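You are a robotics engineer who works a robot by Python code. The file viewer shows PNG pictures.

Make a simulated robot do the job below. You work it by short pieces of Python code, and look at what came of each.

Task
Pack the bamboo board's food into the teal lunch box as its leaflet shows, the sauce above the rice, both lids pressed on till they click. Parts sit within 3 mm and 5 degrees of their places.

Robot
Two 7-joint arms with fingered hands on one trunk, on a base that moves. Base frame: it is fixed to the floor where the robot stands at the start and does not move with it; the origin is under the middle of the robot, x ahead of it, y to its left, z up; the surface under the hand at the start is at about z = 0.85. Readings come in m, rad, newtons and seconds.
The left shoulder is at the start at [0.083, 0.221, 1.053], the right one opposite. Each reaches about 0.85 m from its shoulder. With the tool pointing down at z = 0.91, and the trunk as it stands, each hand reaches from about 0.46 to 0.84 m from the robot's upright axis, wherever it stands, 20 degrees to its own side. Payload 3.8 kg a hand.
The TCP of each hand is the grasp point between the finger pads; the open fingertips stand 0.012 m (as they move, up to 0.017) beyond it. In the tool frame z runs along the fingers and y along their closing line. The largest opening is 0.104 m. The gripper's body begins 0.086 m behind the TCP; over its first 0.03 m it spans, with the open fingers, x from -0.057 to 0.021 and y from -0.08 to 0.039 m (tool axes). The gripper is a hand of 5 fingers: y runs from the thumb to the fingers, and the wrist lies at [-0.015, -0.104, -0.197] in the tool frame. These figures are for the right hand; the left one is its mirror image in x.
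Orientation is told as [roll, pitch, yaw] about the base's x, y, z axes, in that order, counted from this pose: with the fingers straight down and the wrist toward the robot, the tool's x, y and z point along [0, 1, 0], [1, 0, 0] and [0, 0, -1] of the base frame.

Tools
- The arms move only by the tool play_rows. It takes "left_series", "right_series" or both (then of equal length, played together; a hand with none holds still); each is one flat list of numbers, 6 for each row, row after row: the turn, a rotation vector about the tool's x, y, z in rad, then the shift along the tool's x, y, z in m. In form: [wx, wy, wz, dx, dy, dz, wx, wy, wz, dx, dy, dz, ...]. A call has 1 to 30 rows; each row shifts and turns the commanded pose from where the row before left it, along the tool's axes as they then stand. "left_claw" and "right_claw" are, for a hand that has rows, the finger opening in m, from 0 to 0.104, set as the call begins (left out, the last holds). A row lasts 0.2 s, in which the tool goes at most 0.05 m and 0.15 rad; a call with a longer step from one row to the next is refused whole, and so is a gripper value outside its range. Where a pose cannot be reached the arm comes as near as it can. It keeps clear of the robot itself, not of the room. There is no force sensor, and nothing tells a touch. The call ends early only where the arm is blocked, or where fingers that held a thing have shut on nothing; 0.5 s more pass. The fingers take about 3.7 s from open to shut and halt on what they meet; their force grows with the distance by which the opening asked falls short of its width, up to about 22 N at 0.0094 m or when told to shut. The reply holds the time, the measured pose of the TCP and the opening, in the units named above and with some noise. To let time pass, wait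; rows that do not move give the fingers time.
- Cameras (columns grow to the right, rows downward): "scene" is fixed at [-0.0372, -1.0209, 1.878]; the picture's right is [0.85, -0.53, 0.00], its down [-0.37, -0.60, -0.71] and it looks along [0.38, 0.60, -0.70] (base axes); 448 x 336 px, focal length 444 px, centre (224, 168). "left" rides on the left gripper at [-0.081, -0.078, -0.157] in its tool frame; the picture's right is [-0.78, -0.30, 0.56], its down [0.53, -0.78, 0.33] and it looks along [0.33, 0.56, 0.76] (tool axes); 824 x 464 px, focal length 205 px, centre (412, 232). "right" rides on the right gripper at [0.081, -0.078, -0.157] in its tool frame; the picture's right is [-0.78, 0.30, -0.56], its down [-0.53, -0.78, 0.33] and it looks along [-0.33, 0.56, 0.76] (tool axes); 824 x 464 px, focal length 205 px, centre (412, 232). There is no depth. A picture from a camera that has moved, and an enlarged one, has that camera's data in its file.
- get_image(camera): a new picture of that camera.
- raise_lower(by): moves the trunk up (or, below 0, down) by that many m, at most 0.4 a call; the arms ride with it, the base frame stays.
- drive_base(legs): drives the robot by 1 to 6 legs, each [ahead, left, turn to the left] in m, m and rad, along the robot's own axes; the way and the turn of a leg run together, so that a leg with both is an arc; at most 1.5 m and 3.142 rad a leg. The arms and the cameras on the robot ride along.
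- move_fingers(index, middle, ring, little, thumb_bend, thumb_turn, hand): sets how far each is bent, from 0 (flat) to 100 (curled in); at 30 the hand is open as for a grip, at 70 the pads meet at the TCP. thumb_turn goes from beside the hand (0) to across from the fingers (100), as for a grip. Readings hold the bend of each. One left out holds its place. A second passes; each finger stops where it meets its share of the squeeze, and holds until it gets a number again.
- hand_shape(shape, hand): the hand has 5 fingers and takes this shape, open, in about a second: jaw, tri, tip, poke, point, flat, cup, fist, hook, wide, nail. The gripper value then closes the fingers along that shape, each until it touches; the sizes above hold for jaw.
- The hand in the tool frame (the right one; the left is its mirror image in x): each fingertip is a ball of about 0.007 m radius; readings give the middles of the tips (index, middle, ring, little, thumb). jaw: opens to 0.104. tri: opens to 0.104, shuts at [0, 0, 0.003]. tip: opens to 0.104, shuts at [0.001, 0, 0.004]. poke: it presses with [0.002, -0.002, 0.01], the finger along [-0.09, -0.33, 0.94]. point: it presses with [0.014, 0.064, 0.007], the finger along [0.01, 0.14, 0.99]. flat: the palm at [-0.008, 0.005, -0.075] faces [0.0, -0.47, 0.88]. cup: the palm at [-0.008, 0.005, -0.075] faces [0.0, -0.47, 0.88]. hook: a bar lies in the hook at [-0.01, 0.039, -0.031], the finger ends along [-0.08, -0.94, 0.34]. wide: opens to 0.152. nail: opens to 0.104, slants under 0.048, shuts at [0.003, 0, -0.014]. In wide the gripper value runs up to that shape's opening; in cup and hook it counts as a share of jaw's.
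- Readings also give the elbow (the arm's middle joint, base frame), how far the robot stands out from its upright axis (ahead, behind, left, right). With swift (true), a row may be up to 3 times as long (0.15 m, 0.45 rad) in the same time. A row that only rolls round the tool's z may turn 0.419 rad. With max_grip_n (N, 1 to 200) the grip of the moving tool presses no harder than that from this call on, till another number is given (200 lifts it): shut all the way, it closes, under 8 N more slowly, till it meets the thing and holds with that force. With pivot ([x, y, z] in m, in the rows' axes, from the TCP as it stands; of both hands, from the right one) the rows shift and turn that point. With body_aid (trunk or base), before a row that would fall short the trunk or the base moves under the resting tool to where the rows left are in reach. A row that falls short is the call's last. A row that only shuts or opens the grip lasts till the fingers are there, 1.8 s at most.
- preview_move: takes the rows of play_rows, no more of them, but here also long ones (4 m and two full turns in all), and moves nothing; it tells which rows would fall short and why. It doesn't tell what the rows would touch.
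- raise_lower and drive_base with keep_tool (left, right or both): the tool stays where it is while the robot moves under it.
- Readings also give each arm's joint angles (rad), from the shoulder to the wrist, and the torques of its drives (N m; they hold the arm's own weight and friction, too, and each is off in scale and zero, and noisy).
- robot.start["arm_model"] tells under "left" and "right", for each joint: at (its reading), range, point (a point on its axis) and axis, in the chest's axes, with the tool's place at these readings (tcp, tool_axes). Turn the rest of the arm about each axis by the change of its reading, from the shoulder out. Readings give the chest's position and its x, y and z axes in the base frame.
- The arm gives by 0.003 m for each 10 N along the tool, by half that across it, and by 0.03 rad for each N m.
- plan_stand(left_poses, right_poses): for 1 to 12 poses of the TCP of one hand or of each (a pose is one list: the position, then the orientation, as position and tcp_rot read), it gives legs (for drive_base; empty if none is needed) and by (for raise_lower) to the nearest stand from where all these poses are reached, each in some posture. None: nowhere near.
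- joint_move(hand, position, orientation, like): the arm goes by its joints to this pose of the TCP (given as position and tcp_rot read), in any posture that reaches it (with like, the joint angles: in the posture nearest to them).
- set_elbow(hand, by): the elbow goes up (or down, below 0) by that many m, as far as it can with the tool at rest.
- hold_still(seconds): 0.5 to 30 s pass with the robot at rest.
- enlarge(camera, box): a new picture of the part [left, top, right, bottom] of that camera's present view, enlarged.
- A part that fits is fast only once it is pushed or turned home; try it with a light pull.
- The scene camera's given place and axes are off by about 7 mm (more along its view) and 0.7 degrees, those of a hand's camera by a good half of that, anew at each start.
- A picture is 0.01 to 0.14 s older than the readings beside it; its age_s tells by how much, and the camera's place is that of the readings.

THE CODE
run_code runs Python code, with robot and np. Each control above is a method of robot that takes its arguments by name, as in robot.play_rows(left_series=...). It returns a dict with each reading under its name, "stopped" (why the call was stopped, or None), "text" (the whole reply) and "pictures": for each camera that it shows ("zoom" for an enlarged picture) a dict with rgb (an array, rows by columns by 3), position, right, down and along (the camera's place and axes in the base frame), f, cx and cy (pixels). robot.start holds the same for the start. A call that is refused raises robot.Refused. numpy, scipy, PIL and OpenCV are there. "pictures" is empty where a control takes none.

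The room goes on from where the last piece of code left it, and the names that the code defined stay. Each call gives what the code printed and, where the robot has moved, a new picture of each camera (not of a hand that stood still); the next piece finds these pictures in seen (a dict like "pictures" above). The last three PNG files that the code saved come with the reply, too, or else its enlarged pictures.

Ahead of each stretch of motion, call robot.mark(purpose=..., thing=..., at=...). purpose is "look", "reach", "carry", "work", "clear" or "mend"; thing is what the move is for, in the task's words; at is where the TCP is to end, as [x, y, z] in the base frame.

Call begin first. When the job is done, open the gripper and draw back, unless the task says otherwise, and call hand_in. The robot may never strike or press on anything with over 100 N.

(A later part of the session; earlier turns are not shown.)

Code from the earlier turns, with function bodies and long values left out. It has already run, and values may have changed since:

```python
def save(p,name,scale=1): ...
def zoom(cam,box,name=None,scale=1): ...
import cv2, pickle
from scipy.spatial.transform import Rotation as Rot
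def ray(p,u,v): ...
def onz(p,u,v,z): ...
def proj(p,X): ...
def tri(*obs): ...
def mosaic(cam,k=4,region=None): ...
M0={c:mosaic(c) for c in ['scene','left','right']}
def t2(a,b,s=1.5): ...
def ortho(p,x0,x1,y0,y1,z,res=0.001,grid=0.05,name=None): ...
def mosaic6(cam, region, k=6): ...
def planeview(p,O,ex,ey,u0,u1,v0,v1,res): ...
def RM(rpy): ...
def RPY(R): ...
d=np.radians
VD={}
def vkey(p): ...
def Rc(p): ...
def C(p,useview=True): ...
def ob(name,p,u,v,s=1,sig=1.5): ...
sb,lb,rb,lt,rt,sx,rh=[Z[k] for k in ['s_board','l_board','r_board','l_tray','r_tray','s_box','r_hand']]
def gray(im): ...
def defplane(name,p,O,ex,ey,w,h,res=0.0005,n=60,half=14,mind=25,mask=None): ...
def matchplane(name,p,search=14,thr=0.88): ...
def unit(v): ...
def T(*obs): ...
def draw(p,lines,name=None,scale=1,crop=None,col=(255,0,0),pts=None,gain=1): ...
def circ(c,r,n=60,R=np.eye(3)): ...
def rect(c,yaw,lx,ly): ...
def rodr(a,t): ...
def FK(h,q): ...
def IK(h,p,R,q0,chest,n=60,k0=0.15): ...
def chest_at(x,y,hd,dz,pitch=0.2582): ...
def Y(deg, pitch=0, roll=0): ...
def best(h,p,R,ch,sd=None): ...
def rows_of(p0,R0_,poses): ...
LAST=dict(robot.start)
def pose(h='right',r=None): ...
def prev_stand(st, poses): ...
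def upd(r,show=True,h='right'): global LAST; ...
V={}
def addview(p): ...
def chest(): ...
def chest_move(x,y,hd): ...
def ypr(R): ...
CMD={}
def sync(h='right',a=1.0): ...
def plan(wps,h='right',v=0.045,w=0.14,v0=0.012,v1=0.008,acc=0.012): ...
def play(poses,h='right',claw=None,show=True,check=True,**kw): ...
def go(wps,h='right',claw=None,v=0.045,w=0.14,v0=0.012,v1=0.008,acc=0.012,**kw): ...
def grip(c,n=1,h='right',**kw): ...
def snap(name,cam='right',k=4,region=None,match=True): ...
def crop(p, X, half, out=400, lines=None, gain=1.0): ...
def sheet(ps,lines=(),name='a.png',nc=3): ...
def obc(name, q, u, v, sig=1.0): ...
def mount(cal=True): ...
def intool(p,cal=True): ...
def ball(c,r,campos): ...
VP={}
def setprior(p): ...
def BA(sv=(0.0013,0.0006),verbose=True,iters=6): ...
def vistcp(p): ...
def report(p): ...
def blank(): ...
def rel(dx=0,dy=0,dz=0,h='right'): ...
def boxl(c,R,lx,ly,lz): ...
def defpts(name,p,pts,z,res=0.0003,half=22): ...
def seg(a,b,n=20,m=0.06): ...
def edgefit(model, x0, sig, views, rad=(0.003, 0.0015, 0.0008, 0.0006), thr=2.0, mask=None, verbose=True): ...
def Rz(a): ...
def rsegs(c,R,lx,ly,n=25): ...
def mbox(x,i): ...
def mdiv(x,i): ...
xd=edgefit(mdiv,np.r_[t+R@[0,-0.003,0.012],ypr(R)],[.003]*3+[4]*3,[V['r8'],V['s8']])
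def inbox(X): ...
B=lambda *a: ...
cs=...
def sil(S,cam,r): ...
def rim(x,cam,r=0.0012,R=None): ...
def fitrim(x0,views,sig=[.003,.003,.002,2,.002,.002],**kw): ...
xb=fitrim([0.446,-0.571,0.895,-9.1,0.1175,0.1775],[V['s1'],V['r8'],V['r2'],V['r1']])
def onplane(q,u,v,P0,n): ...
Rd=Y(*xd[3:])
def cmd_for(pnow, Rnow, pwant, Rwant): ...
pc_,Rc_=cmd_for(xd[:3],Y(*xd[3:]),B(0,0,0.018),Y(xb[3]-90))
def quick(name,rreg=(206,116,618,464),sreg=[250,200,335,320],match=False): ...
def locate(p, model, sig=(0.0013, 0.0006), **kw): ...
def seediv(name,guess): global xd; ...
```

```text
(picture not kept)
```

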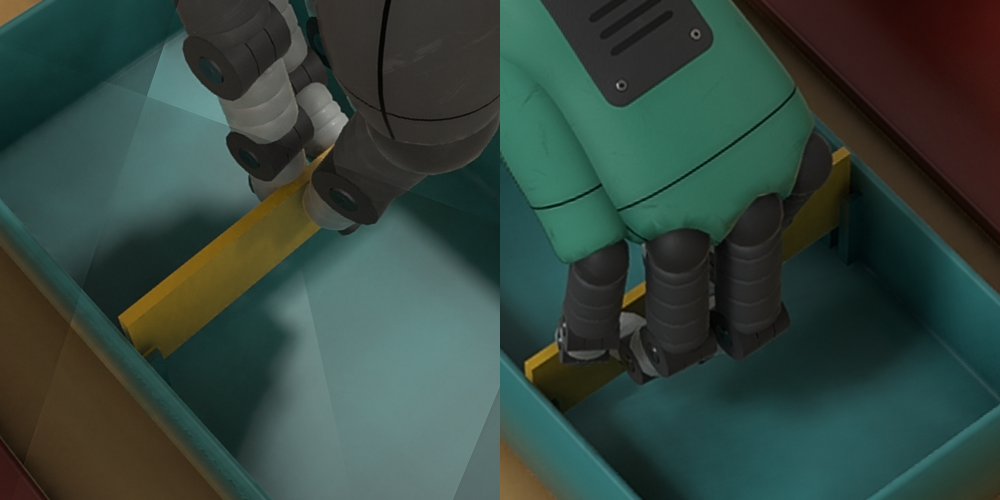

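```python
go([(rel(0.0003,0,-0.0185),None)],v=0.005)
quick('11'); xb=fitrim(xb,[V['s11']],sig=[.003,.003,1e-5,2,1e-5,1e-5]); print(xb)
seediv('11',np.r_[B(0,0,-0.0265),xb[3]-90,0,0])
sheet([crop(V['r11'],B(0.02,0,-0.02),0.06,500),crop(V['s11'],B(0.02,0,-0.02),0.07,500)],[boxl(B(0,0,-0.0267),Y(xb[3]-90),0.1125,0.003,0.032)])
```

```text
t 24.5 stopped: None | pos [0.444, -0.5742, 0.8826] rpy [  0.3   2.4 -97.7] w 0.0
   q [0.744, 2.121, -1.799, 1.595, 1.216, -0.63, 1.983] tau [-1.48, 7.27, 1.55, -2.34, 0.0, 0.0, -0.07] elbow [0.2769, -0.3383, 1.3333] base [0.1682, 0.1386, 0.346] chest [0.153, 0.1329, 1.2414]
   rows 4 meas-cmd mm [ 1.  -1.7  2. ] deg [0.1  0.1  0.12]
fit n [107] of [120] median mm 0.05
[ 0.4458 -0.5707  0.8957 -9.0432  0.1169  0.1771]
fit n [97] of [120] median mm 0.03
seen tcp [ 0.4445 -0.5739  0.8839] [-97.75   2.39   0.3 ] | minus cmd [ 1.5 -1.3  3.3] [0.1  0.08 0.14]
fit n [44, 30] of [50, 62] median mm 0.05
[-98.5425  -4.3416   1.2578] in hand [ 0.0009 -0.0031  0.0143] bottom ends [array([ 56.7,  -0.2, -40.7]), array([-55.7,  -1.4, -43.2])]
at 24 s; pictures: scene, right, z.png, a.png
```

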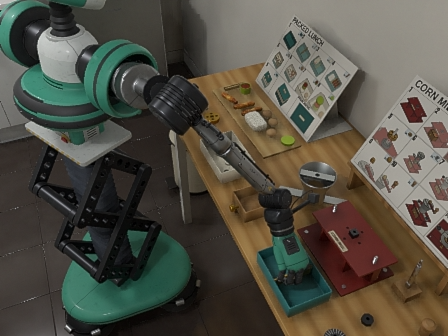

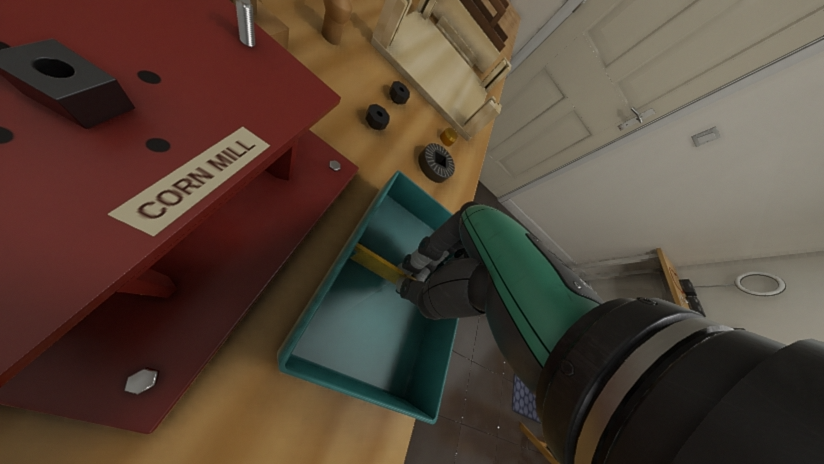

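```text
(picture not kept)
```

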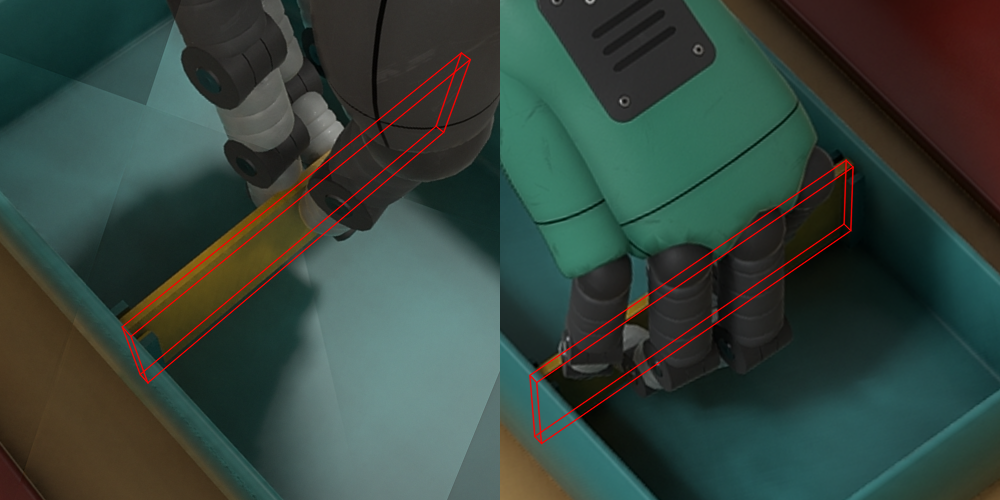

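```python
for k,p in [('l0',lb),('r0',M0['right']),('s0',sb)]: V[k]=p
def hull(keys,c,R,ext,segf,res=0.0005,half=0.07,allow=0):
    ax=[np.arange(a,b,res) for a,b in ext]; G=np.stack(np.meshgrid(*ax,indexing='ij'),-1); P=G.reshape(-1,3)@R.T+c; miss=np.zeros(len(P),int); ms_=[]
    for k in keys:
        q=crop(V[k],np.array(c)+[0,0,0.01],half,500); m=segf(q['rgb']).astype(np.uint8)
        m=cv2.morphologyEx(m,cv2.MORPH_CLOSE,np.ones((7,7),np.uint8)); m=ndi.binary_fill_holes(m)
        uv=np.clip(proj(q,P).astype(int),0,499); miss+=~m[uv[:,1],uv[:,0]]
        im=q['rgb'].copy(); im[m^ndi.binary_erosion(m)]=[255,0,0]; ms_.append(cv2.resize(im,(300,300),interpolation=cv2.INTER_AREA))
    return ax,(miss<=allow).reshape(G.shape[:3]),ms_
from scipy import ndimage as ndi
def segrice(im):
    h=cv2.cvtColor(cv2.GaussianBlur(im,(0,0),1),cv2.COLOR_RGB2HSV); return (h[...,1]<72)
zB=0.862
keys=['r4','r7','l2','l3','l0','r0','s0','r2','r3','r1']
ax,Hh,ms_=hull(keys,[0.732,0.004,zB],Rz(-5),[(-0.04,0.04),(-0.055,0.055),(0,0.045)],segrice)
sheet(ms_,nc=5)
for z in [1,4,8,12,16,20,24,28,32]:
    s=Hh[:,:,int(z*2)]
    if s.any():
        i=np.where(s.any(1))[0]; j=np.where(s.any(0))[0]; print(z,'x',ax[0][i[[0,-1]]]*1000,'y',ax[1][j[[0,-1]]]*1000)
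s=Hh.any(2)
for y in range(-40,45,10):
    i=np.where(s[:,int((y+55)*2)])[0]; print('y',y,ax[0][i[[0,-1]]]*1000)
ims=[ortho(C(V[k]),0.69,0.775,-0.055,0.06,z,res=0.0003,grid=0) for z in [0.888] for k in ['r4','r3','l2','s0']]; sheet(ims,name='b.png',nc=4)
```

```text
1 x [-25.5  33.5] y [-37.   44.5]
4 x [-28.5  32.5] y [-39.5  45.5]
8 x [-30.   30.5] y [-42.  47.]
12 x [-31.  29.] y [-44.   47.5]
16 x [-32.  27.] y [-44.  48.]
20 x [-33.   25.5] y [-43.   47.5]
24 x [-34.  24.] y [-41.5  46. ]
28 x [-35.  20.] y [-39.5  42. ]
32 x [-36.   15.5] y [-37.  37.]
y -40 [-25.5  19.5]
y -30 [-32.  27.]
y -20 [-37.   32.5]
y -10 [-37.5  33. ]
y 0 [-38.  34.]
y 10 [-38.5  33.5]
y 20 [-37.  34.]
y 30 [-32.5  31.5]
y 40 [-27.  25.]
at 24 s; pictures: a.png, b.png
```

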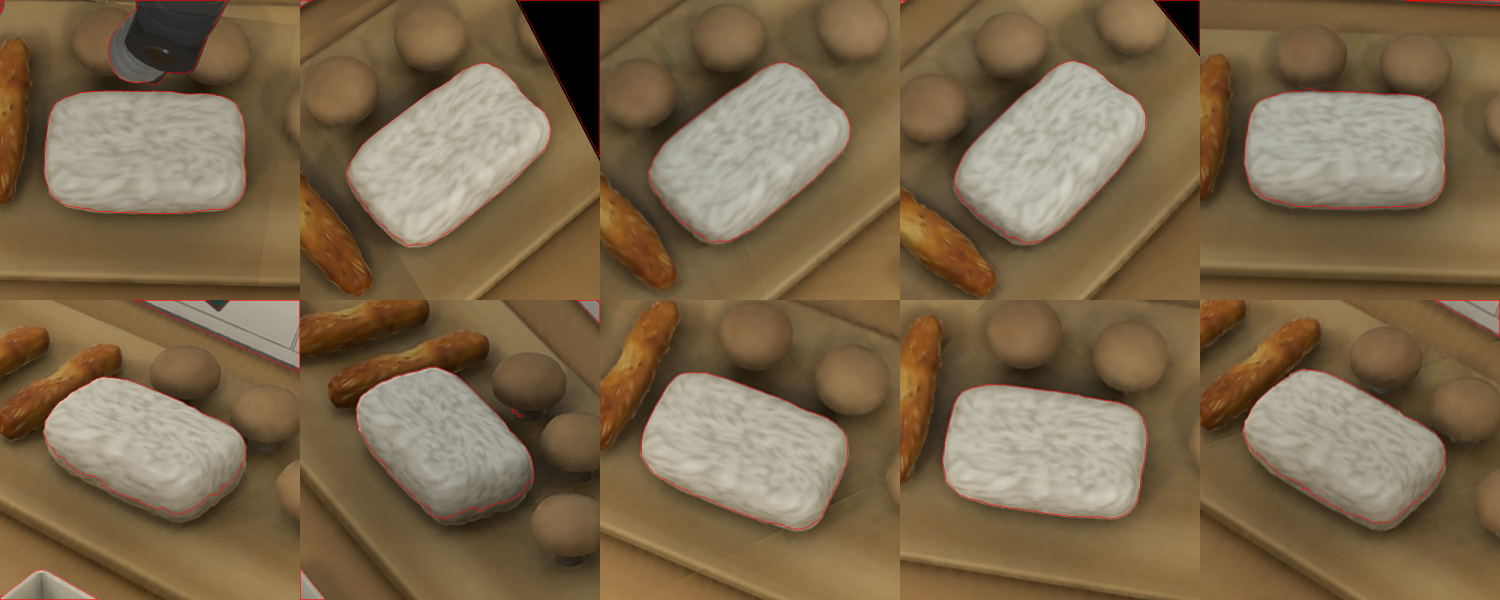

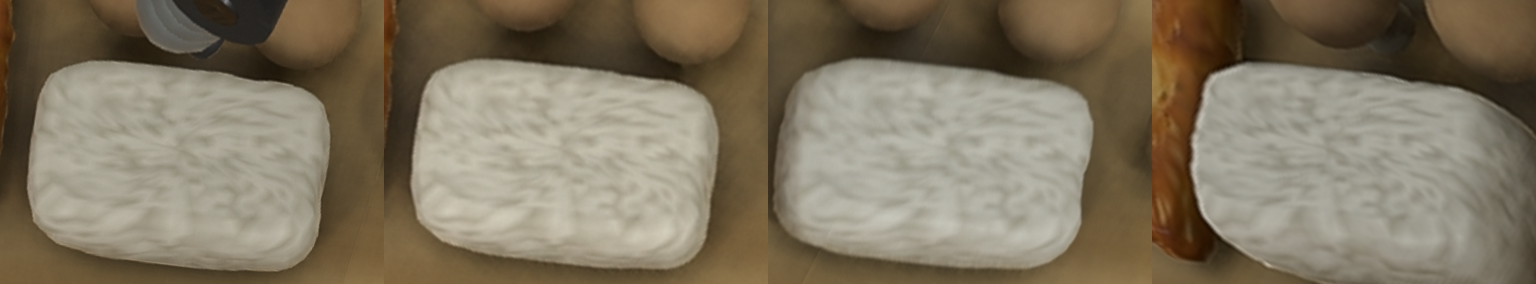

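```python
def supp(n,ax,e1,e2):
    # support point of (|(x,y)|_e1, z)_e2 <= 1, scaled by ax
    m=n*ax; q1=e1/(e1-1); q2=e2/(e2-1); A=np.abs(m)+1e-12
    h=(A[:,0]**q1+A[:,1]**q1)**(1/q1); H=(h**q2+A[:,2]**q2)**(1/q2); k=(h/H)**(q2-1)
    return np.sign(m)*np.stack([k*(A[:,0]/h)**(q1-1),k*(A[:,1]/h)**(q1-1),(A[:,2]/H)**(q2-1)],1)*ax
def sqsil(c,R,ax,e1,e2,cam,n=90):
    c=np.array(c); a=unit(c-cam); u=unit(np.cross(a,[0,0.01,1])); v=np.cross(a,u); th=np.linspace(0,2*np.pi,241); N0=np.cos(th)[:,None]*u+np.sin(th)[:,None]*v; N=N0
    for i in range(4):
        P=c+supp(N@R,np.array(ax),e1,e2)@R.T; N=N0-a*(((P-cam)*N0).sum(1)/((P-cam)@a))[:,None]
    s=np.r_[0,np.cumsum(np.linalg.norm(np.diff(P,axis=0),axis=1))]; ss=np.linspace(0,s[-1],n)
    return np.stack([np.interp(ss,s,P[:,j]) for j in range(3)],1)
def fitsq(keys,x0,sig,zfloor=None,**kw):
    vs=[V[k] for k in keys]; cams=[C(p)['position'] for p in vs]
    def m(x,i): return [sqsil([x[0],x[1],x[2] if zfloor is None else zfloor+x[6]],Rz(x[3]),x[4:7],x[7],x[8],cams[i])]
    x=edgefit(m,x0,sig,vs,**kw); 
    if zfloor is not None: x[2]=zfloor+x[6]
    return x,m
xr,m=fitsq(keys,[0.7305,0.006,0.876,-5,0.029,0.046,0.014,4,4],[.003,.003,.003,4,.003,.003,.003,1.5,1.5]); print('rice',xr)
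ims=[draw(crop(V[k],xr[:3],0.06,300),[m(xr,i)]) for i,k in enumerate(keys) if k in ['r4','r7','l3','s0','r0']]
XM=[]
for c in [(0.787,0.017),(0.778,-0.031),(0.737,-0.078)]:
    ks=['l2','l3','l0','r0','s0','r2','r3','r1']
    x,m=fitsq(ks,[*c,0.879,0,0.0175,0.0175,0.011,2,2],[.003,.003,.003,1e-3,.002,.002,.003,1e-3,0.3]); print('mush',x); XM.append(x)
ims+=[draw(crop(V[k],x[:3],0.03,300,gain=1.5),[m(x,i)]) for i,k in enumerate(ks) if k in ['l2','l3','s0','r0','r3']]
XS=[]
for c in [(0.757,0.0715,-6),(0.753,0.116,-12),(0.731,0.186,-80)]:
    x,m=fitsq(keys,[c[0],c[1],0.871,c[2],0.043,0.0105,0.009,4,2.5],[.003,.003,.003,4,.002,.002,.003,1,0.3]); print('saus',x); XS.append(x)
ims+=[draw(crop(V[k],x[:3],0.05,300,gain=1.2),[sqsil(x[:3],Rz(x[3]),x[4:7],x[7],x[8],C(V[k])['position'])]) for k in ['r4','r6','l3','s0','r7']]
sheet(ims,nc=5)
```

```text
fit n [84, 72, 82, 76, 82, 83, 90, 90, 90, 90] of [90, 90, 90, 90, 90, 90, 90, 90, 90, 90] median mm 0.18
rice [ 0.73    0.0061  0.8744 -6.5718  0.0277  0.0461  0.018   4.665   3.3637]
fit n [66, 44, 61, 87, 89, 74, 82, 89] of [90, 90, 90, 90, 90, 90, 90, 90] median mm 0.17
mush [ 0.7894  0.018   0.8774 -0.      0.0181  0.0178  0.0116  2.      1.9894]
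fit n [81, 77, 67, 73, 89, 81, 85, 77] of [90, 90, 90, 90, 90, 90, 90, 90] median mm 0.18
mush [ 0.7795 -0.0326  0.8768  0.      0.0177  0.0178  0.0062  2.      4.0166]
fit n [66, 50, 72, 72, 75, 76, 86, 70] of [90, 90, 90, 90, 90, 90, 90, 90] median mm 0.22
mush [ 0.738  -0.0778  0.8777 -0.      0.0164  0.0161  0.0072  2.      6.7803]
fit n [89, 84, 78, 65, 81, 55, 63, 87, 87, 81] of [90, 90, 90, 90, 90, 90, 90, 90, 90, 90] median mm 0.29
saus [ 0.7572  0.071   0.8689 -7.0084  0.0437  0.0098  0.0076  3.1294  2.7874]
fit n [86, 80, 81, 79, 82, 70, 68, 87, 82, 81] of [90, 90, 90, 90, 90, 90, 90, 90, 90, 90] median mm 0.25
saus [  0.753    0.1168   0.8691 -12.9419   0.0435   0.0098   0.0088   3.2352
   2.3708]
fit n [81, 72, 88, 84, 81, 35, 87, 85, 87, 86] of [90, 90, 90, 90, 90, 90, 90, 90, 90, 90] median mm 0.31
saus [  0.7315   0.1855   0.8677 -78.541    0.0427   0.0095   0.0063   3.05
   5.9141]
at 24 s; pictures: a.png
```

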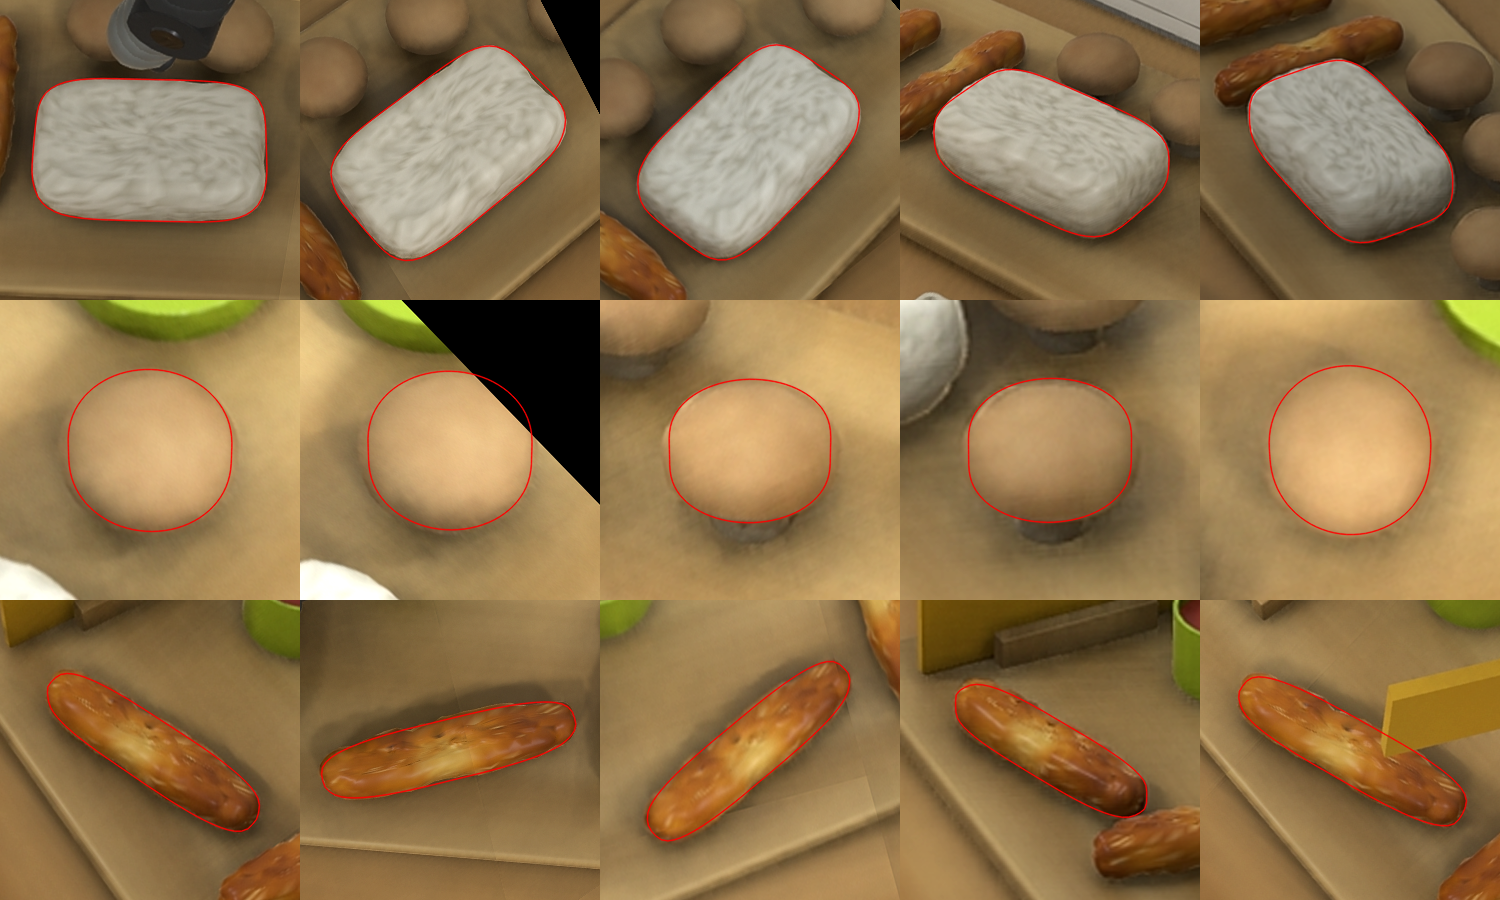

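```python
robot.mark(purpose='clear',thing='divider',at=[0.45,-0.56,0.96])
play([(rel(0,0,0.002),CMD['right'][1])]*3,claw=0.02,check=False)
go([(rel(0,0,0.04),None),([0.46,-0.555,0.965],-94)])
quick('12'); xb=fitrim(xb,[V['s12']],sig=[.003,.003,1e-5,2,1e-5,1e-5]); print(xb); locate(V['r12'],lambda o: rim(xb,o))
robot.mark(purpose='reach',thing='rice',at=[0.73,0.004,0.886])
upd(robot.hand_shape(shape='tri',hand='right'),False); print(LAST['right_fingertips'],LAST['right_bend'])
go([([0.55,-0.45,1.02],-65),([0.64,-0.29,1.03],-40)],claw=0.06)
print(LAST['right_fingertips'],LAST['right_bend'])
quick('13',sreg=[250,70,350,190],match=True); t,R=report(V['r13'])
cs=[crop(V['r12'],B(0,0,-0.02),0.07,600),crop(V['s13'],t+[0,0,0.02],0.07,600,gain=1.5),crop(V['r13'],t+[0,0,0.02],0.07,600,gain=1.5)]
sheet(cs,[boxl(B(0,0,-0.0267),Y(xb[3]-90),0.1125,0.003,0.032)])
```

```text
t 25.5 stopped: None | pos [0.4441, -0.574, 0.8828] rpy [  0.2   2.5 -97.7] w 0.0137
   q [0.742, 2.122, -1.799, 1.6, 1.215, -0.632, 1.984] tau [-1.75, 9.63, 2.75, -3.15, -0.32, -0.2, -0.05] elbow [0.2769, -0.3383, 1.3333] base [0.1683, 0.1385, 0.346] chest [0.1545, 0.1328, 1.2406]
   rows 3 meas-cmd mm [ 1.1 -1.5  0.2] deg [0.1  0.16 0.01]
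t 27.2 stopped: None | pos [0.4595, -0.5564, 0.9651] rpy [  0.1   0.2 -94.1] w 0.02
   q [0.689, 2.325, -1.602, 1.773, 1.257, -0.749, 1.862] tau [-1.6, 9.13, 3.43, -3.34, -0.33, -0.05, -0.06] elbow [0.2466, -0.3172, 1.3813] base [0.1683, 0.1386, 0.346] chest [0.1544, 0.1328, 1.2406]
   rows 5 meas-cmd mm [-0.5 -1.4  0.1] deg [-0.14  0.17  0.06]
fit n [110] of [120] median mm 0.07
[ 0.4459 -0.5705  0.8957 -9.0438  0.1169  0.1771]
fit n [96] of [120] median mm 0.06
seen tcp [ 0.4611 -0.5554  0.9667] [-93.94  -0.2    0.15] | minus cmd [ 1.1 -0.4  1.7] [ 0.06 -0.2   0.15]
[[0.0083, 0.0561, 0.0042], [-0.009, 0.058, 0.0052], [-0.0248, -0.0076, -0.0509], [-0.0364, -0.0086, -0.0567], [0.0004, -0.0592, 0.0023]] [31.0, 31.0, 92.0, 93.0, 34.0, 98.0]
t 31.2 stopped: None | pos [0.6405, -0.2911, 1.0293] rpy [  0.   0. -40.] w 0.0596
   q [0.625, 2.272, -0.997, 2.213, 1.131, -0.848, 1.559] tau [4.51, 7.82, 4.74, -2.39, -0.41, 0.15, -0.05] elbow [0.2788, -0.3131, 1.3895] base [0.1682, 0.1386, 0.346] chest [0.1544, 0.1328, 1.2406]
   rows 10 meas-cmd mm [ 0.5 -1.1 -0.7] deg [0.01 0.   0.  ]
[[0.0093, 0.0368, 0.0042], [-0.009, 0.0369, 0.0036], [-0.0244, -0.007, -0.0554], [-0.0359, -0.0081, -0.0609], [-0.0003, -0.0376, 0.003]] [47.0, 47.0, 95.0, 96.0, 47.0, 100.0]
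r13 {'L': 0, 'G': 0, 'C': 0, 'M': 40, 'D': 0, 'B': 0}
seen tcp [ 0.6407 -0.2895  1.0286] [-40.05   0.03   0.  ] | minus cmd [ 0.7  0.5 -1.4] [-0.05  0.03  0.  ]
at 31 s; pictures: scene, right, z.png, a.png
```

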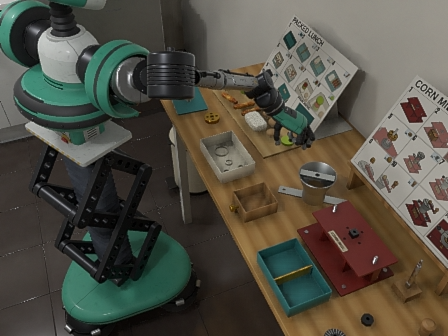

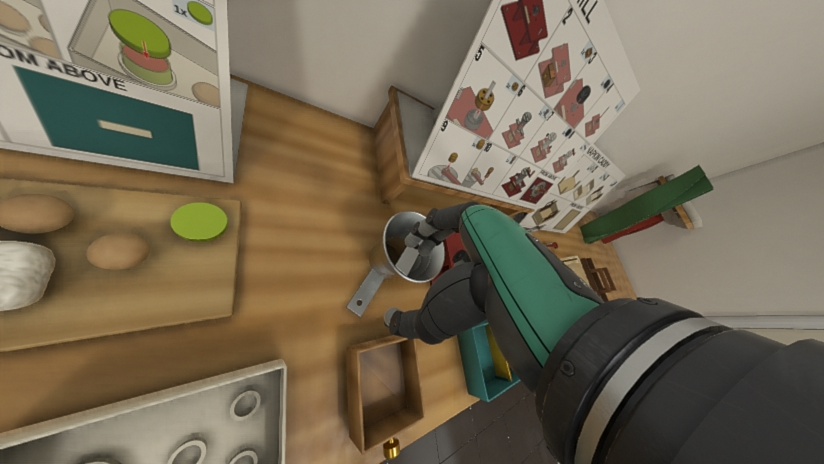

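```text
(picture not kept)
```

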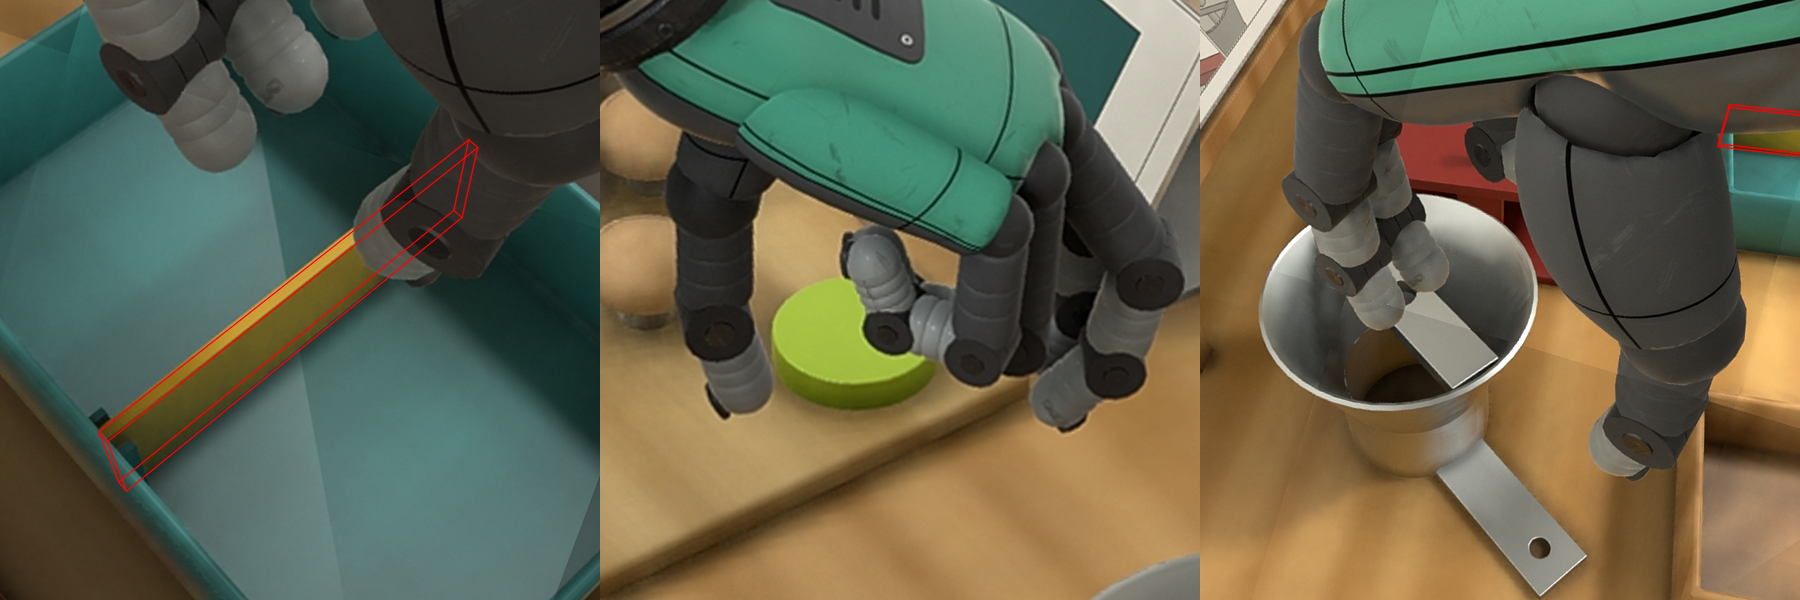

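```python
BA(verbose=False); t,R=report(V['r13'])
def tl(q,u,v,x): return (R.T@(onplane(q,u,v,t+R[:,0]*x,R[:,0])-t)*1000).round(1)
for n,uv,x in [('mid tip',(458,398),-0.009),('mid DIP',(517,377),-0.017),('mid PIP',(552,285),-0.018),('th IP',(118,334),-0.009),('th tip',(142,385),0),('lit PIP',(371,361),-0.051),('lit DIP',(285,334),-0.046),('ring PIP',(420,353),-0.036),('nail',(110,392),0)]: print(n,tl(cs[1],*uv,x))
for n,uv,x in [('idx tip',(178,303),0.0093),('idx DIP',(136,275),0.0175),('idx PIP',(103,203),0.019),('th IP',(437,443),0.009)]: print(n,tl(cs[2],*uv,x))
def sideview(p,t,R,x,gain=1.6):
    im=planeview(C(p),t+R[:,0]*x,R[:,1],R[:,2],-0.07,0.08,-0.06,0.02,0.0002); im=np.ascontiguousarray(np.clip(im*gain,0,255).astype(np.uint8))
    for y in range(-70,80,10): cv2.line(im,((y+70)*5,0),((y+70)*5,400),(255,255,0),1); cv2.putText(im,str(y),((y+70)*5+2,12),0,0.4,(255,0,0),1)
    for z in range(-60,20,10): cv2.line(im,(0,(z+60)*5),(750,(z+60)*5),(255,255,0),1); cv2.putText(im,str(z),(2,(z+60)*5+12),0,0.4,(255,0,0),1)
    return im
sheet([sideview(V['s13'],t,R,0),sideview(V['s13'],t,R,-0.009)])
```

```text
seen tcp [ 0.6409 -0.2902  1.0291] [-40.03   0.01   0.03] | minus cmd [ 0.9 -0.2 -0.9] [-0.03  0.01  0.03]
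mid tip [-9.  36.2  4.2]
mid DIP [-17.   49.1  -8.6]
mid PIP [-18.   56.4 -36.9]
th IP [ -9.  -43.2 -18.7]
th tip [ -0.  -37.9   4.8]
lit PIP [-51.   12.8 -43.9]
lit DIP [-46.   -6.2 -48.3]
ring PIP [-36.   24.9 -33. ]
nail [ -0.  -45.4   6.6]
idx tip [ 9.3 35.6  3.6]
idx DIP [ 17.5  39.3 -12.5]
idx PIP [ 19.   42.9 -36.4]
th IP [  9.  -45.6 -17.7]
at 31 s; pictures: a.png
```

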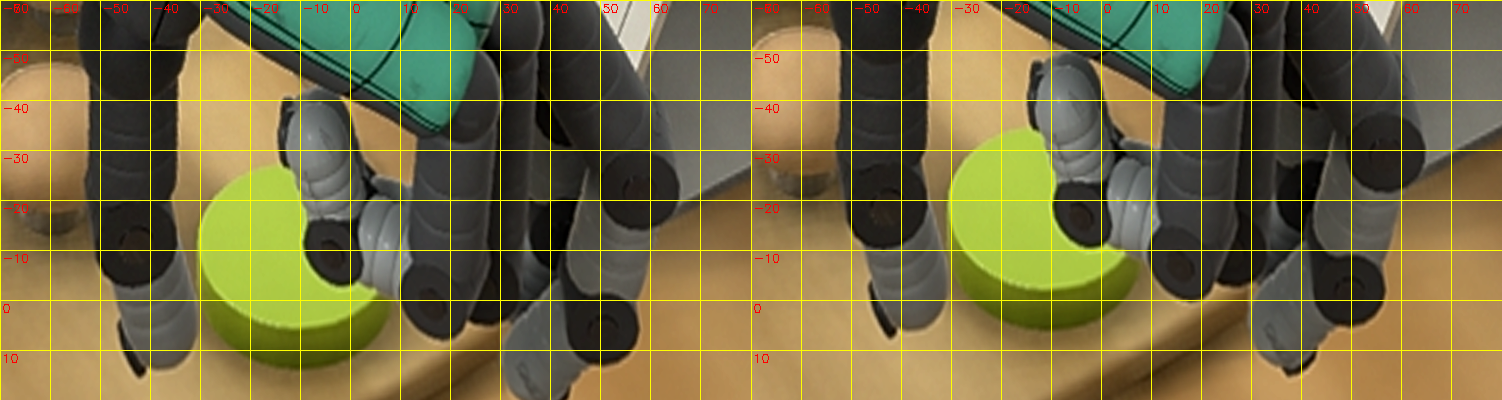

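```python
upd(robot.hand_shape(shape='tip',hand='right'),False); print(LAST['right_fingertips'],LAST['right_bend'])
sync(a=0.5)
go([([0.70,-0.12,1.0],10),([0.730,0.0061,0.915],50.4)],claw=0.104)
print(LAST['right_fingertips'],LAST['right_bend'])
def leftpic(name,reg=[540,100,824,280]):
    p=mosaic6('left',reg); V[name]=p; print(name,matchplane('L',p),matchplane('G',p,thr=0.8)); return p
snap('r14',region=(0,0,618,464)); V['s14']=mosaic6('scene',[215,85,289,141]); leftpic('l14',[550,60,824,290]); BA(); t,R=report(V['r14'])
xr,m=fitsq(keys+['r14'],xr,[.003,.003,.003,4,.003,.003,.001,1.5,1.5]); print('rice',xr)
def tipsw(t=None,R=None,idx=(0,4)):
    if t is None: t,R=pose()
    return [t+R@LAST['right_fingertips'][i] for i in idx]
tp=tipsw(t,R); print([(Rz(xr[3]).T@(a-xr[:3])*1000).round(1) for a in tp])
cs=[crop(V[k],xr[:3]+[0,0,0.015],0.08,500) for k in ['r14','s14','l14']]
sheet([draw(q,[[sqsil(xr[:3],Rz(xr[3]),xr[4:7],xr[7],xr[8],q['position'])],[circ([a[0],a[1],0.88],0.007) for a in tp]]) for q in cs])
```

```text
[[0.0007, 0.0569, 0.0027], [-0.0088, -0.0031, -0.0426], [-0.0244, -0.007, -0.0554], [-0.0359, -0.0081, -0.0609], [0.0, -0.0587, 0.0007]] [32.0, 90.0, 95.0, 96.0, 35.0, 98.0]
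t 36.0 stopped: None | pos [0.7285, 0.0069, 0.9145] rpy [-0.2  0.1 50.5] w 0.0966
   q [0.483, 1.241, -0.616, 1.827, 1.311, -0.85, -0.127] tau [13.91, 6.03, 6.82, 0.73, 0.06, 0.65, 0.05] elbow [0.422, -0.2929, 1.1456] base [0.1682, 0.1386, 0.346] chest [0.1544, 0.1329, 1.2406]
   rows 14 meas-cmd mm [-1.5  0.8 -0.5] deg [ 0.08  0.06 -0.17]
[[0.0004, 0.0578, 0.0022], [-0.0085, -0.0039, -0.0465], [-0.0244, -0.007, -0.0554], [-0.0359, -0.0081, -0.0609], [0.0, -0.0587, 0.0007]] [30.0, 93.0, 95.0, 96.0, 35.0, 97.0]
r14 {'L': 42, 'G': 4, 'C': 0, 'M': 0, 'D': 0, 'B': 0}
l14 47 4
scene [ 9.5 -7.3 -1.1  1.1 -0.5  9. ] sd [0.6 0.8 0.9 1.1 1.  1.1]
right [-1.3 -2.5 -2.5  1.2 -5.9  0. ] sd [0.7 0.8 0.8 0.3 0.3 0.6]
obs 1306 views 16 median 0.11 view rms [0.68 0.82 0.54 0.4  0.24 0.32] bad []
seen tcp [0.7294 0.0076 0.9149] [50.44  0.08 -0.18] | minus cmd [-0.6  1.5 -0.1] [ 0.04  0.08 -0.18]
fit n [85, 74, 82, 78, 84, 86, 90, 90, 90, 90, 72] of [90, 90, 90, 90, 90, 90, 90, 90, 90, 90, 90] median mm 0.18
rice [ 0.7299  0.0061  0.8744 -6.6068  0.0277  0.0461  0.0181  4.6333  3.3339]
[array([30.5, 50.1, 38.3]), array([-32.5, -47.9,  40. ])]
at 47 s; pictures: scene, right, a.png
```

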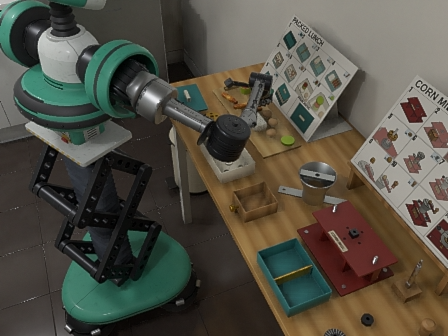

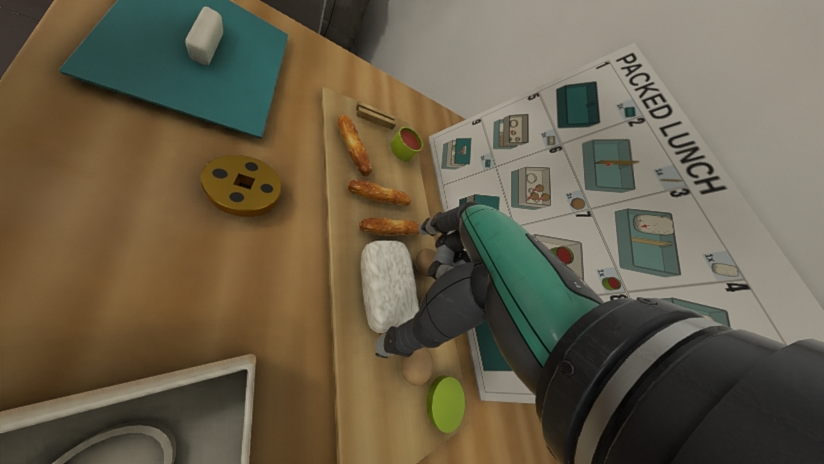

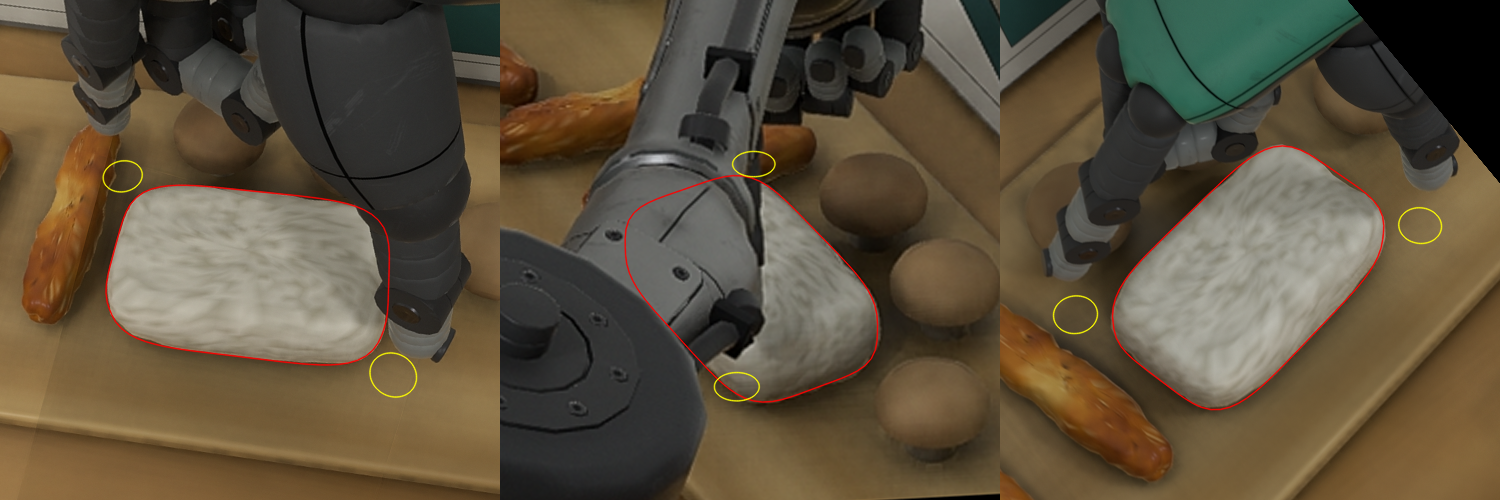

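```python
go([(rel(0.001,-0.0012,-0.01),None),(rel(0.001,-0.0012,-0.0335),None)],v=0.012)
grip(0.083,n=5,max_grip_n=10)
V['r15']=p=mosaic6('right',[300,200,460,380]); p['read']=dict(LAST); setprior(p); VD[vkey(p)]=VP[vkey(p)]
def leftsame(name,reg):
    p=mosaic6('left',reg)
    for k in ['position','right','down','along']: p[k]=V['l14'][k]
    V[name]=p; return p
leftsame('l15',[660,140,797,230]); t,R=report(V['r15'])
tp=tipsw(t,R); print([(Rz(xr[3]).T@(a-xr[:3])*1000).round(1) for a in tp])
cs=[crop(V[k],xr[:3]+[0,0,0.005],0.07,500) for k in ['r15','l15']]
sheet([draw(q,[[sqsil(xr[:3],Rz(xr[3]),xr[4:7],xr[7],xr[8],q['position'])]]) for q in cs])
```

```text
t 50.9 stopped: None | pos [0.7314, 0.0059, 0.8809] rpy [-0.2  0.1 50.4] w 0.0966
   q [0.456, 1.194, -0.642, 1.768, 1.281, -0.799, -0.164] tau [12.75, 6.9, 6.75, 1.37, 0.09, 0.73, 0.04] elbow [0.424, -0.2869, 1.1338] base [0.1683, 0.1386, 0.346] chest [0.1545, 0.1329, 1.2406]
   rows 3 meas-cmd mm [ 0.4  1.  -0.6] deg [ 0.02  0.06 -0.17]
t 53.0 stopped: None | pos [0.7314, 0.006, 0.8813] rpy [-0.2  0.  50.4] w 0.0848
   q [0.454, 1.194, -0.642, 1.768, 1.281, -0.798, -0.162] tau [13.02, 6.29, 6.39, 1.2, 0.13, 0.59, -0.04] elbow [0.424, -0.2869, 1.1338] base [0.1682, 0.1386, 0.346] chest [0.1545, 0.133, 1.2406]
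   rows 5 meas-cmd mm [ 0.4  1.1 -0.2] deg [ 0.02  0.   -0.17]
   bend [38.0, 100.0, 100.0, 100.0, 42.0, 100.0] tips [[-0.0006, 0.0433, 0.0059], [-0.0091, -0.0032, -0.0568], [-0.0259, -0.0048, -0.0638], [-0.0366, -0.0056, -0.0687], [0.0006, -0.0411, 0.0043]]
seen tcp [0.7319 0.0065 0.8818] [50.42 -0.02 -0.18] | minus cmd [0.9 1.6 0.3] [ 0.02 -0.02 -0.18]
[array([26.1, 36.6,  1.6]), array([-20.9, -33.6,   3.1])]
at 53 s; pictures: scene, right, a.png
```

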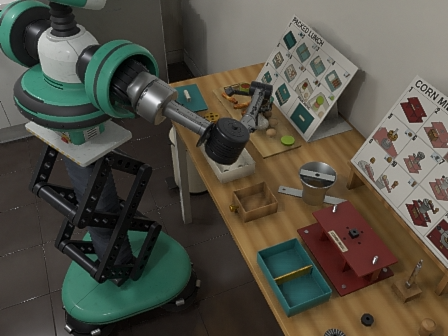

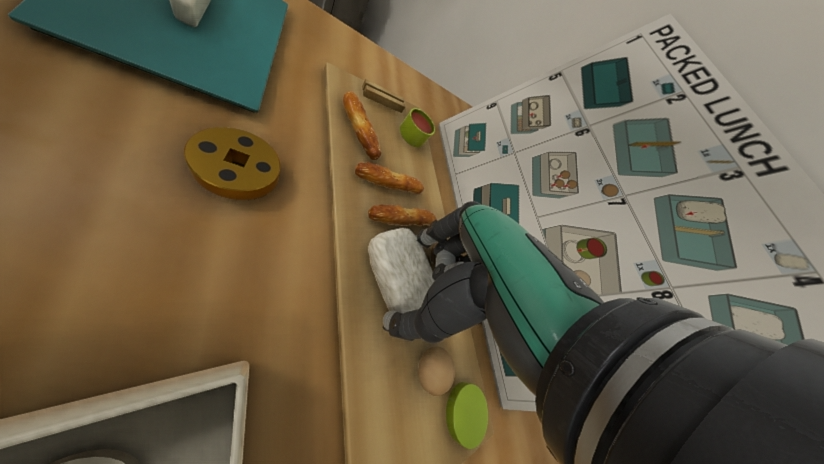

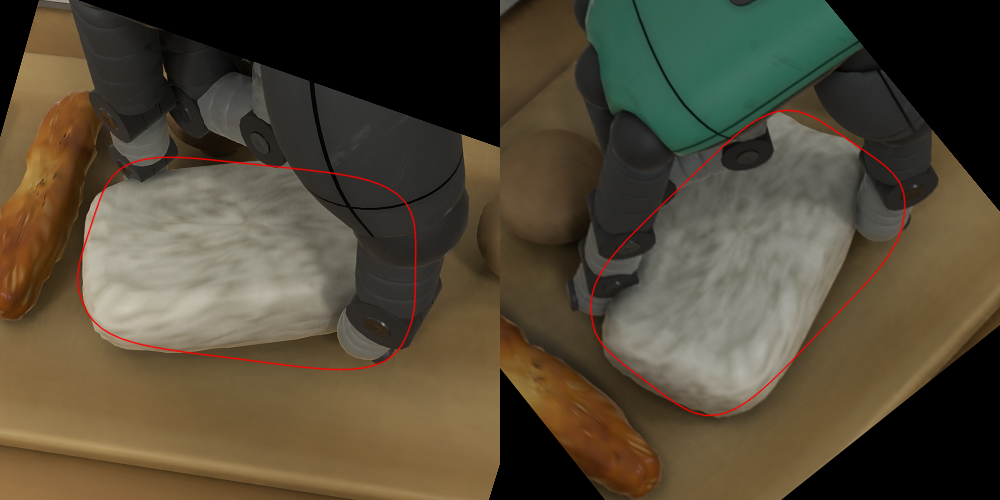

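```python
V['s15']=mosaic6('scene',[225,95,299,151])
xr2,m=fitsq(['r15','l15','s15'],np.r_[0.7315,0.004,xr[2],6,xr[4:]],[.004,.004,1e-4,6,1e-5,1e-5,1e-5,1e-3,1e-3],rad=(0.005,0.003,0.0015,0.0008)); print(xr2)
print([(Rz(xr2[3]).T@(a-xr2[:3])*1000).round(1) for a in tp])
cs=[crop(V[k],xr[:3]+[0.02,-0.02,0.005],0.075,550,gain=1.3) for k in ['s15','l15','r15']]
MU=[np.array([0.7894,0.018,0.8775]),np.array([0.7795,-0.0326,0.8775]),np.array([0.738,-0.0778,0.8775])]
def msil(c,cam): return sqsil(c,np.eye(3),[0.0179,0.0179,0.0116],2,2,cam)
sheet([draw(q,[[sqsil(xr2[:3],Rz(xr2[3]),xr[4:7],xr[7],xr[8],q['position'])],[msil(c,q['position']) for c in MU]]) for q in cs])
```

```text
fit n [59, 66, 64] of [90, 90, 90] median mm 0.26
[0.7329 0.0071 0.8739 9.2134 0.0259 0.0461 0.0181 4.6333 3.3339]
[array([31.9, 27.6,  2. ]), array([-32.4, -27.1,   3.6])]
at 53 s; pictures: a.png
```

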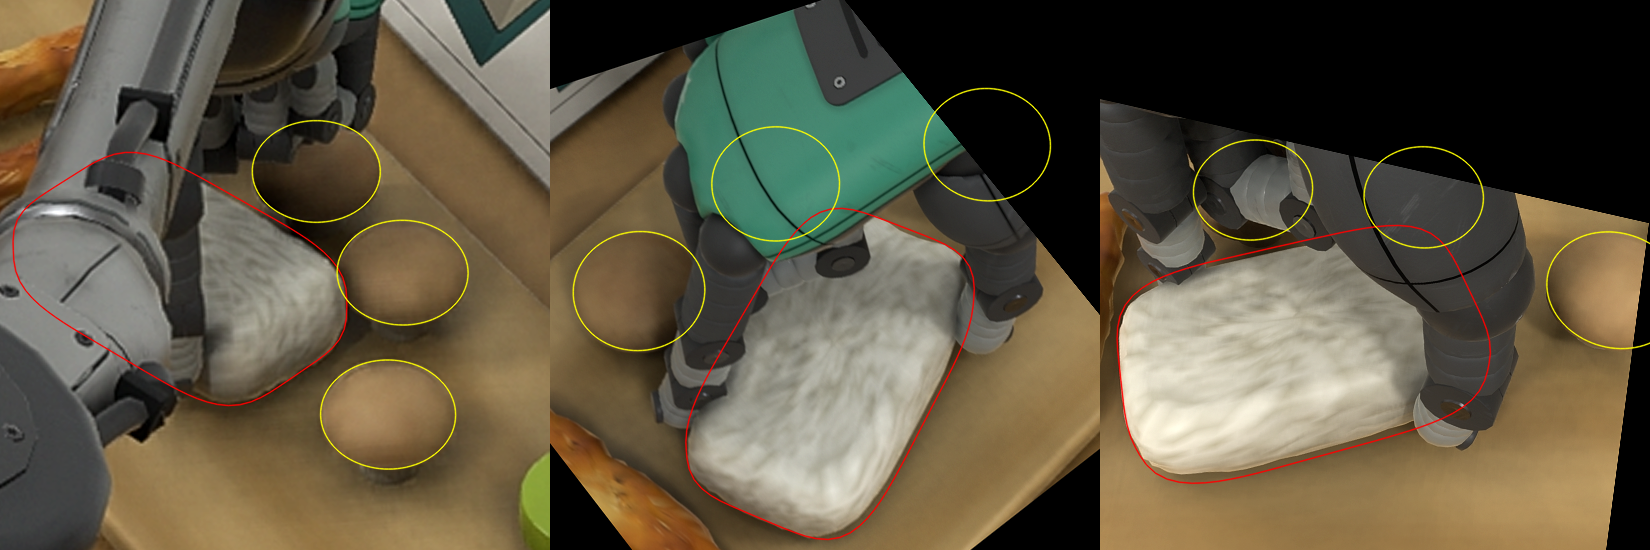

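```python
robot.mark(purpose='mend',thing='rice',at=[0.711,0.001,0.884])
def tcp_for_index(xp,yp,yaw,z):
    I=xr2[:3]+Rz(xr2[3])@[xp,yp,0]; return np.r_[I[:2]-0.0433*np.array([np.cos(d(yaw)),np.sin(d(yaw))])-[0.0009,0.0016],z]
go([(tcp_for_index(0.031,0.012,30,0.883),30),(tcp_for_index(0.021,0.0,12,0.884),12)],v=0.02,w=0.1)
def rpic(name,reg=[300,200,460,380]):
    V[name]=p=mosaic6('right',reg); p['read']=dict(LAST); setprior(p); VD[vkey(p)]=VP[vkey(p)]; return report(p)
snap('r16',region=(0,116,824,464)); leftsame('l16',[660,140,797,240]); V['s16']=mosaic6('scene',[225,95,299,151]); BA(verbose=False); t,R=report(V['r16'])
xr3,m=fitsq(['r16','l16','s16'],np.r_[0.72,0.004,xr[2],12,xr[4:]],[.004,.004,1e-4,6,1e-7,1e-7,1e-7,1e-5,1e-5],rad=(0.006,0.003,0.0015,0.0008)); print(xr3)
tp=tipsw(t,R); print([(Rz(xr3[3]).T@(a-xr3[:3])*1000).round(1) for a in tp],LAST['right_fingertips'],LAST['right_bend'])
cs=[crop(V[k],xr3[:3]+[0.02,-0.01,0.005],0.08,500,gain=1.3) for k in ['s16','l16','r16']]
sheet([draw(q,[[sqsil(xr3[:3],Rz(xr3[3]),xr[4:7],xr[7],xr[8],q['position'])],[msil(c,q['position']) for c in MU]]) for q in cs])
```

```text
t 54.4 stopped: stopped in row 5 (right hand): the held thing left the tool; the commanded pose is now the measured one | pos [0.723, 0.001, 0.8826] rpy [ 0.1 -0.2 29.4] w 0.0809
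   q [0.36, 1.232, -0.607, 1.923, 0.869, -0.834, 0.501] tau [11.95, 6.99, 6.33, 1.18, -0.13, 0.69, -0.02] elbow [0.4119, -0.2954, 1.1372] base [0.1682, 0.1386, 0.346] chest [0.1544, 0.1329, 1.2406]
clock: 54.4
left_position: [0.5739, 0.4086, 1.2961]
left_tcp_rot: [0.0, 0.002, 0.348]
left_gripper_width: 0.1039
left_shape: jaw
left_bend: [30.0, 30.0, 30.0, 30.0, 30.0, 97.0]
left_fingertips: [[-0.0061, 0.0578, 0.0028], [0.0112, 0.0586, 0.0042], [0.0281, 0.0597, 0.0004], [0.0426, 0.0572, -0.0186], [0.0, -0.0593, 0.0021]]
left_joint angles: [1.669, 0.555, -0.833, 1.777, 1.11, -2.009, 0.925]
left_joint torques: [16.76, -0.59, 7.03, 0.13, -1.0, 0.41, 0.19]
left_elbow: [0.3151, 0.5682, 1.2688]
right_position: [0.723, 0.001, 0.8826]
right_tcp_rot: [0.002, -0.004, 0.513]
right_gripper_width: 0.0809
right_shape: tip
right_bend: [38.0, 93.0, 96.0, 96.0, 39.0, 99.0]
right_fingertips: [[0.0006, 0.0477, 0.0033], [-0.009, -0.0046, -0.0469], [-0.0249, -0.007, -0.0558], [-0.0366, -0.0082, -0.0614], [-0.001, -0.0504, 0.0029]]
right_joint angles: [0.36, 1.232, -0.607, 1.923, 0.869, -0.834, 0.501]
right_joint torques: [11.95, 6.99, 6.33, 1.18, -0.13, 0.69, -0.02]
right_elbow: [0.4119, -0.2954, 1.1372]
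right joints allow a turn about the tool's z of: [1.571, -3.142]
trunk travel left (down, up): [-0.312, 0.144]
robot x, y, heading: [0.1682, 0.1386, 0.346]
stands out: [0.551, 0.356, 0.435, 0.566]
chest position: [0.1544, 0.1329, 1.2406]
chest axes: [[0.9386, 0.3403, -0.0563], [-0.3409, 0.9401, 0.0], [0.0529, 0.0192, 0.9984]]
stopped in row 5 (right hand): the held thing left the tool; the commanded pose is now the measured one
Traceback (most recent call last):
  File "code40", line 4, in <module>
    go([(tcp_for_index(0.031,0.012,30,0.883),30),(tcp_for_index(0.021,0.0,12,0.884),12)],v=0.02,w=0.1)
    ~~^^^^^^^^^^^^^^^^^^^^^^^^^^^^^^^^^^^^^^^^^^^^^^^^^^^^^^^^^^^^^^^^^^^^^^^^^^^^^^^^^^^^^^^^^^^^^^^^
  File "code21", line 37, in go
    def go(wps,h='right',claw=None,v=0.045,w=0.14,v0=0.012,v1=0.008,acc=0.012,**kw): return play(plan(wps,h,v,w,v0,v1,acc),h,claw,**kw)
                                                                                            ~~~~^^^^^^^^^^^^^^^^^^^^^^^^^^^^^^^^^^^^^^^
  File "code21", line 33, in play
    if r['stopped']: print(r['text']); sync(h); raise Exception('stopped: %s'%r['stopped'])
                                                ^^^^^^^^^^^^^^^^^^^^^^^^^^^^^^^^^^^^^^^^^^^
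Exception: stopped: stopped in row 5 (right hand): the held thing left the tool; the commanded pose is now the measured one
at 54 s; pictures: scene, right
```

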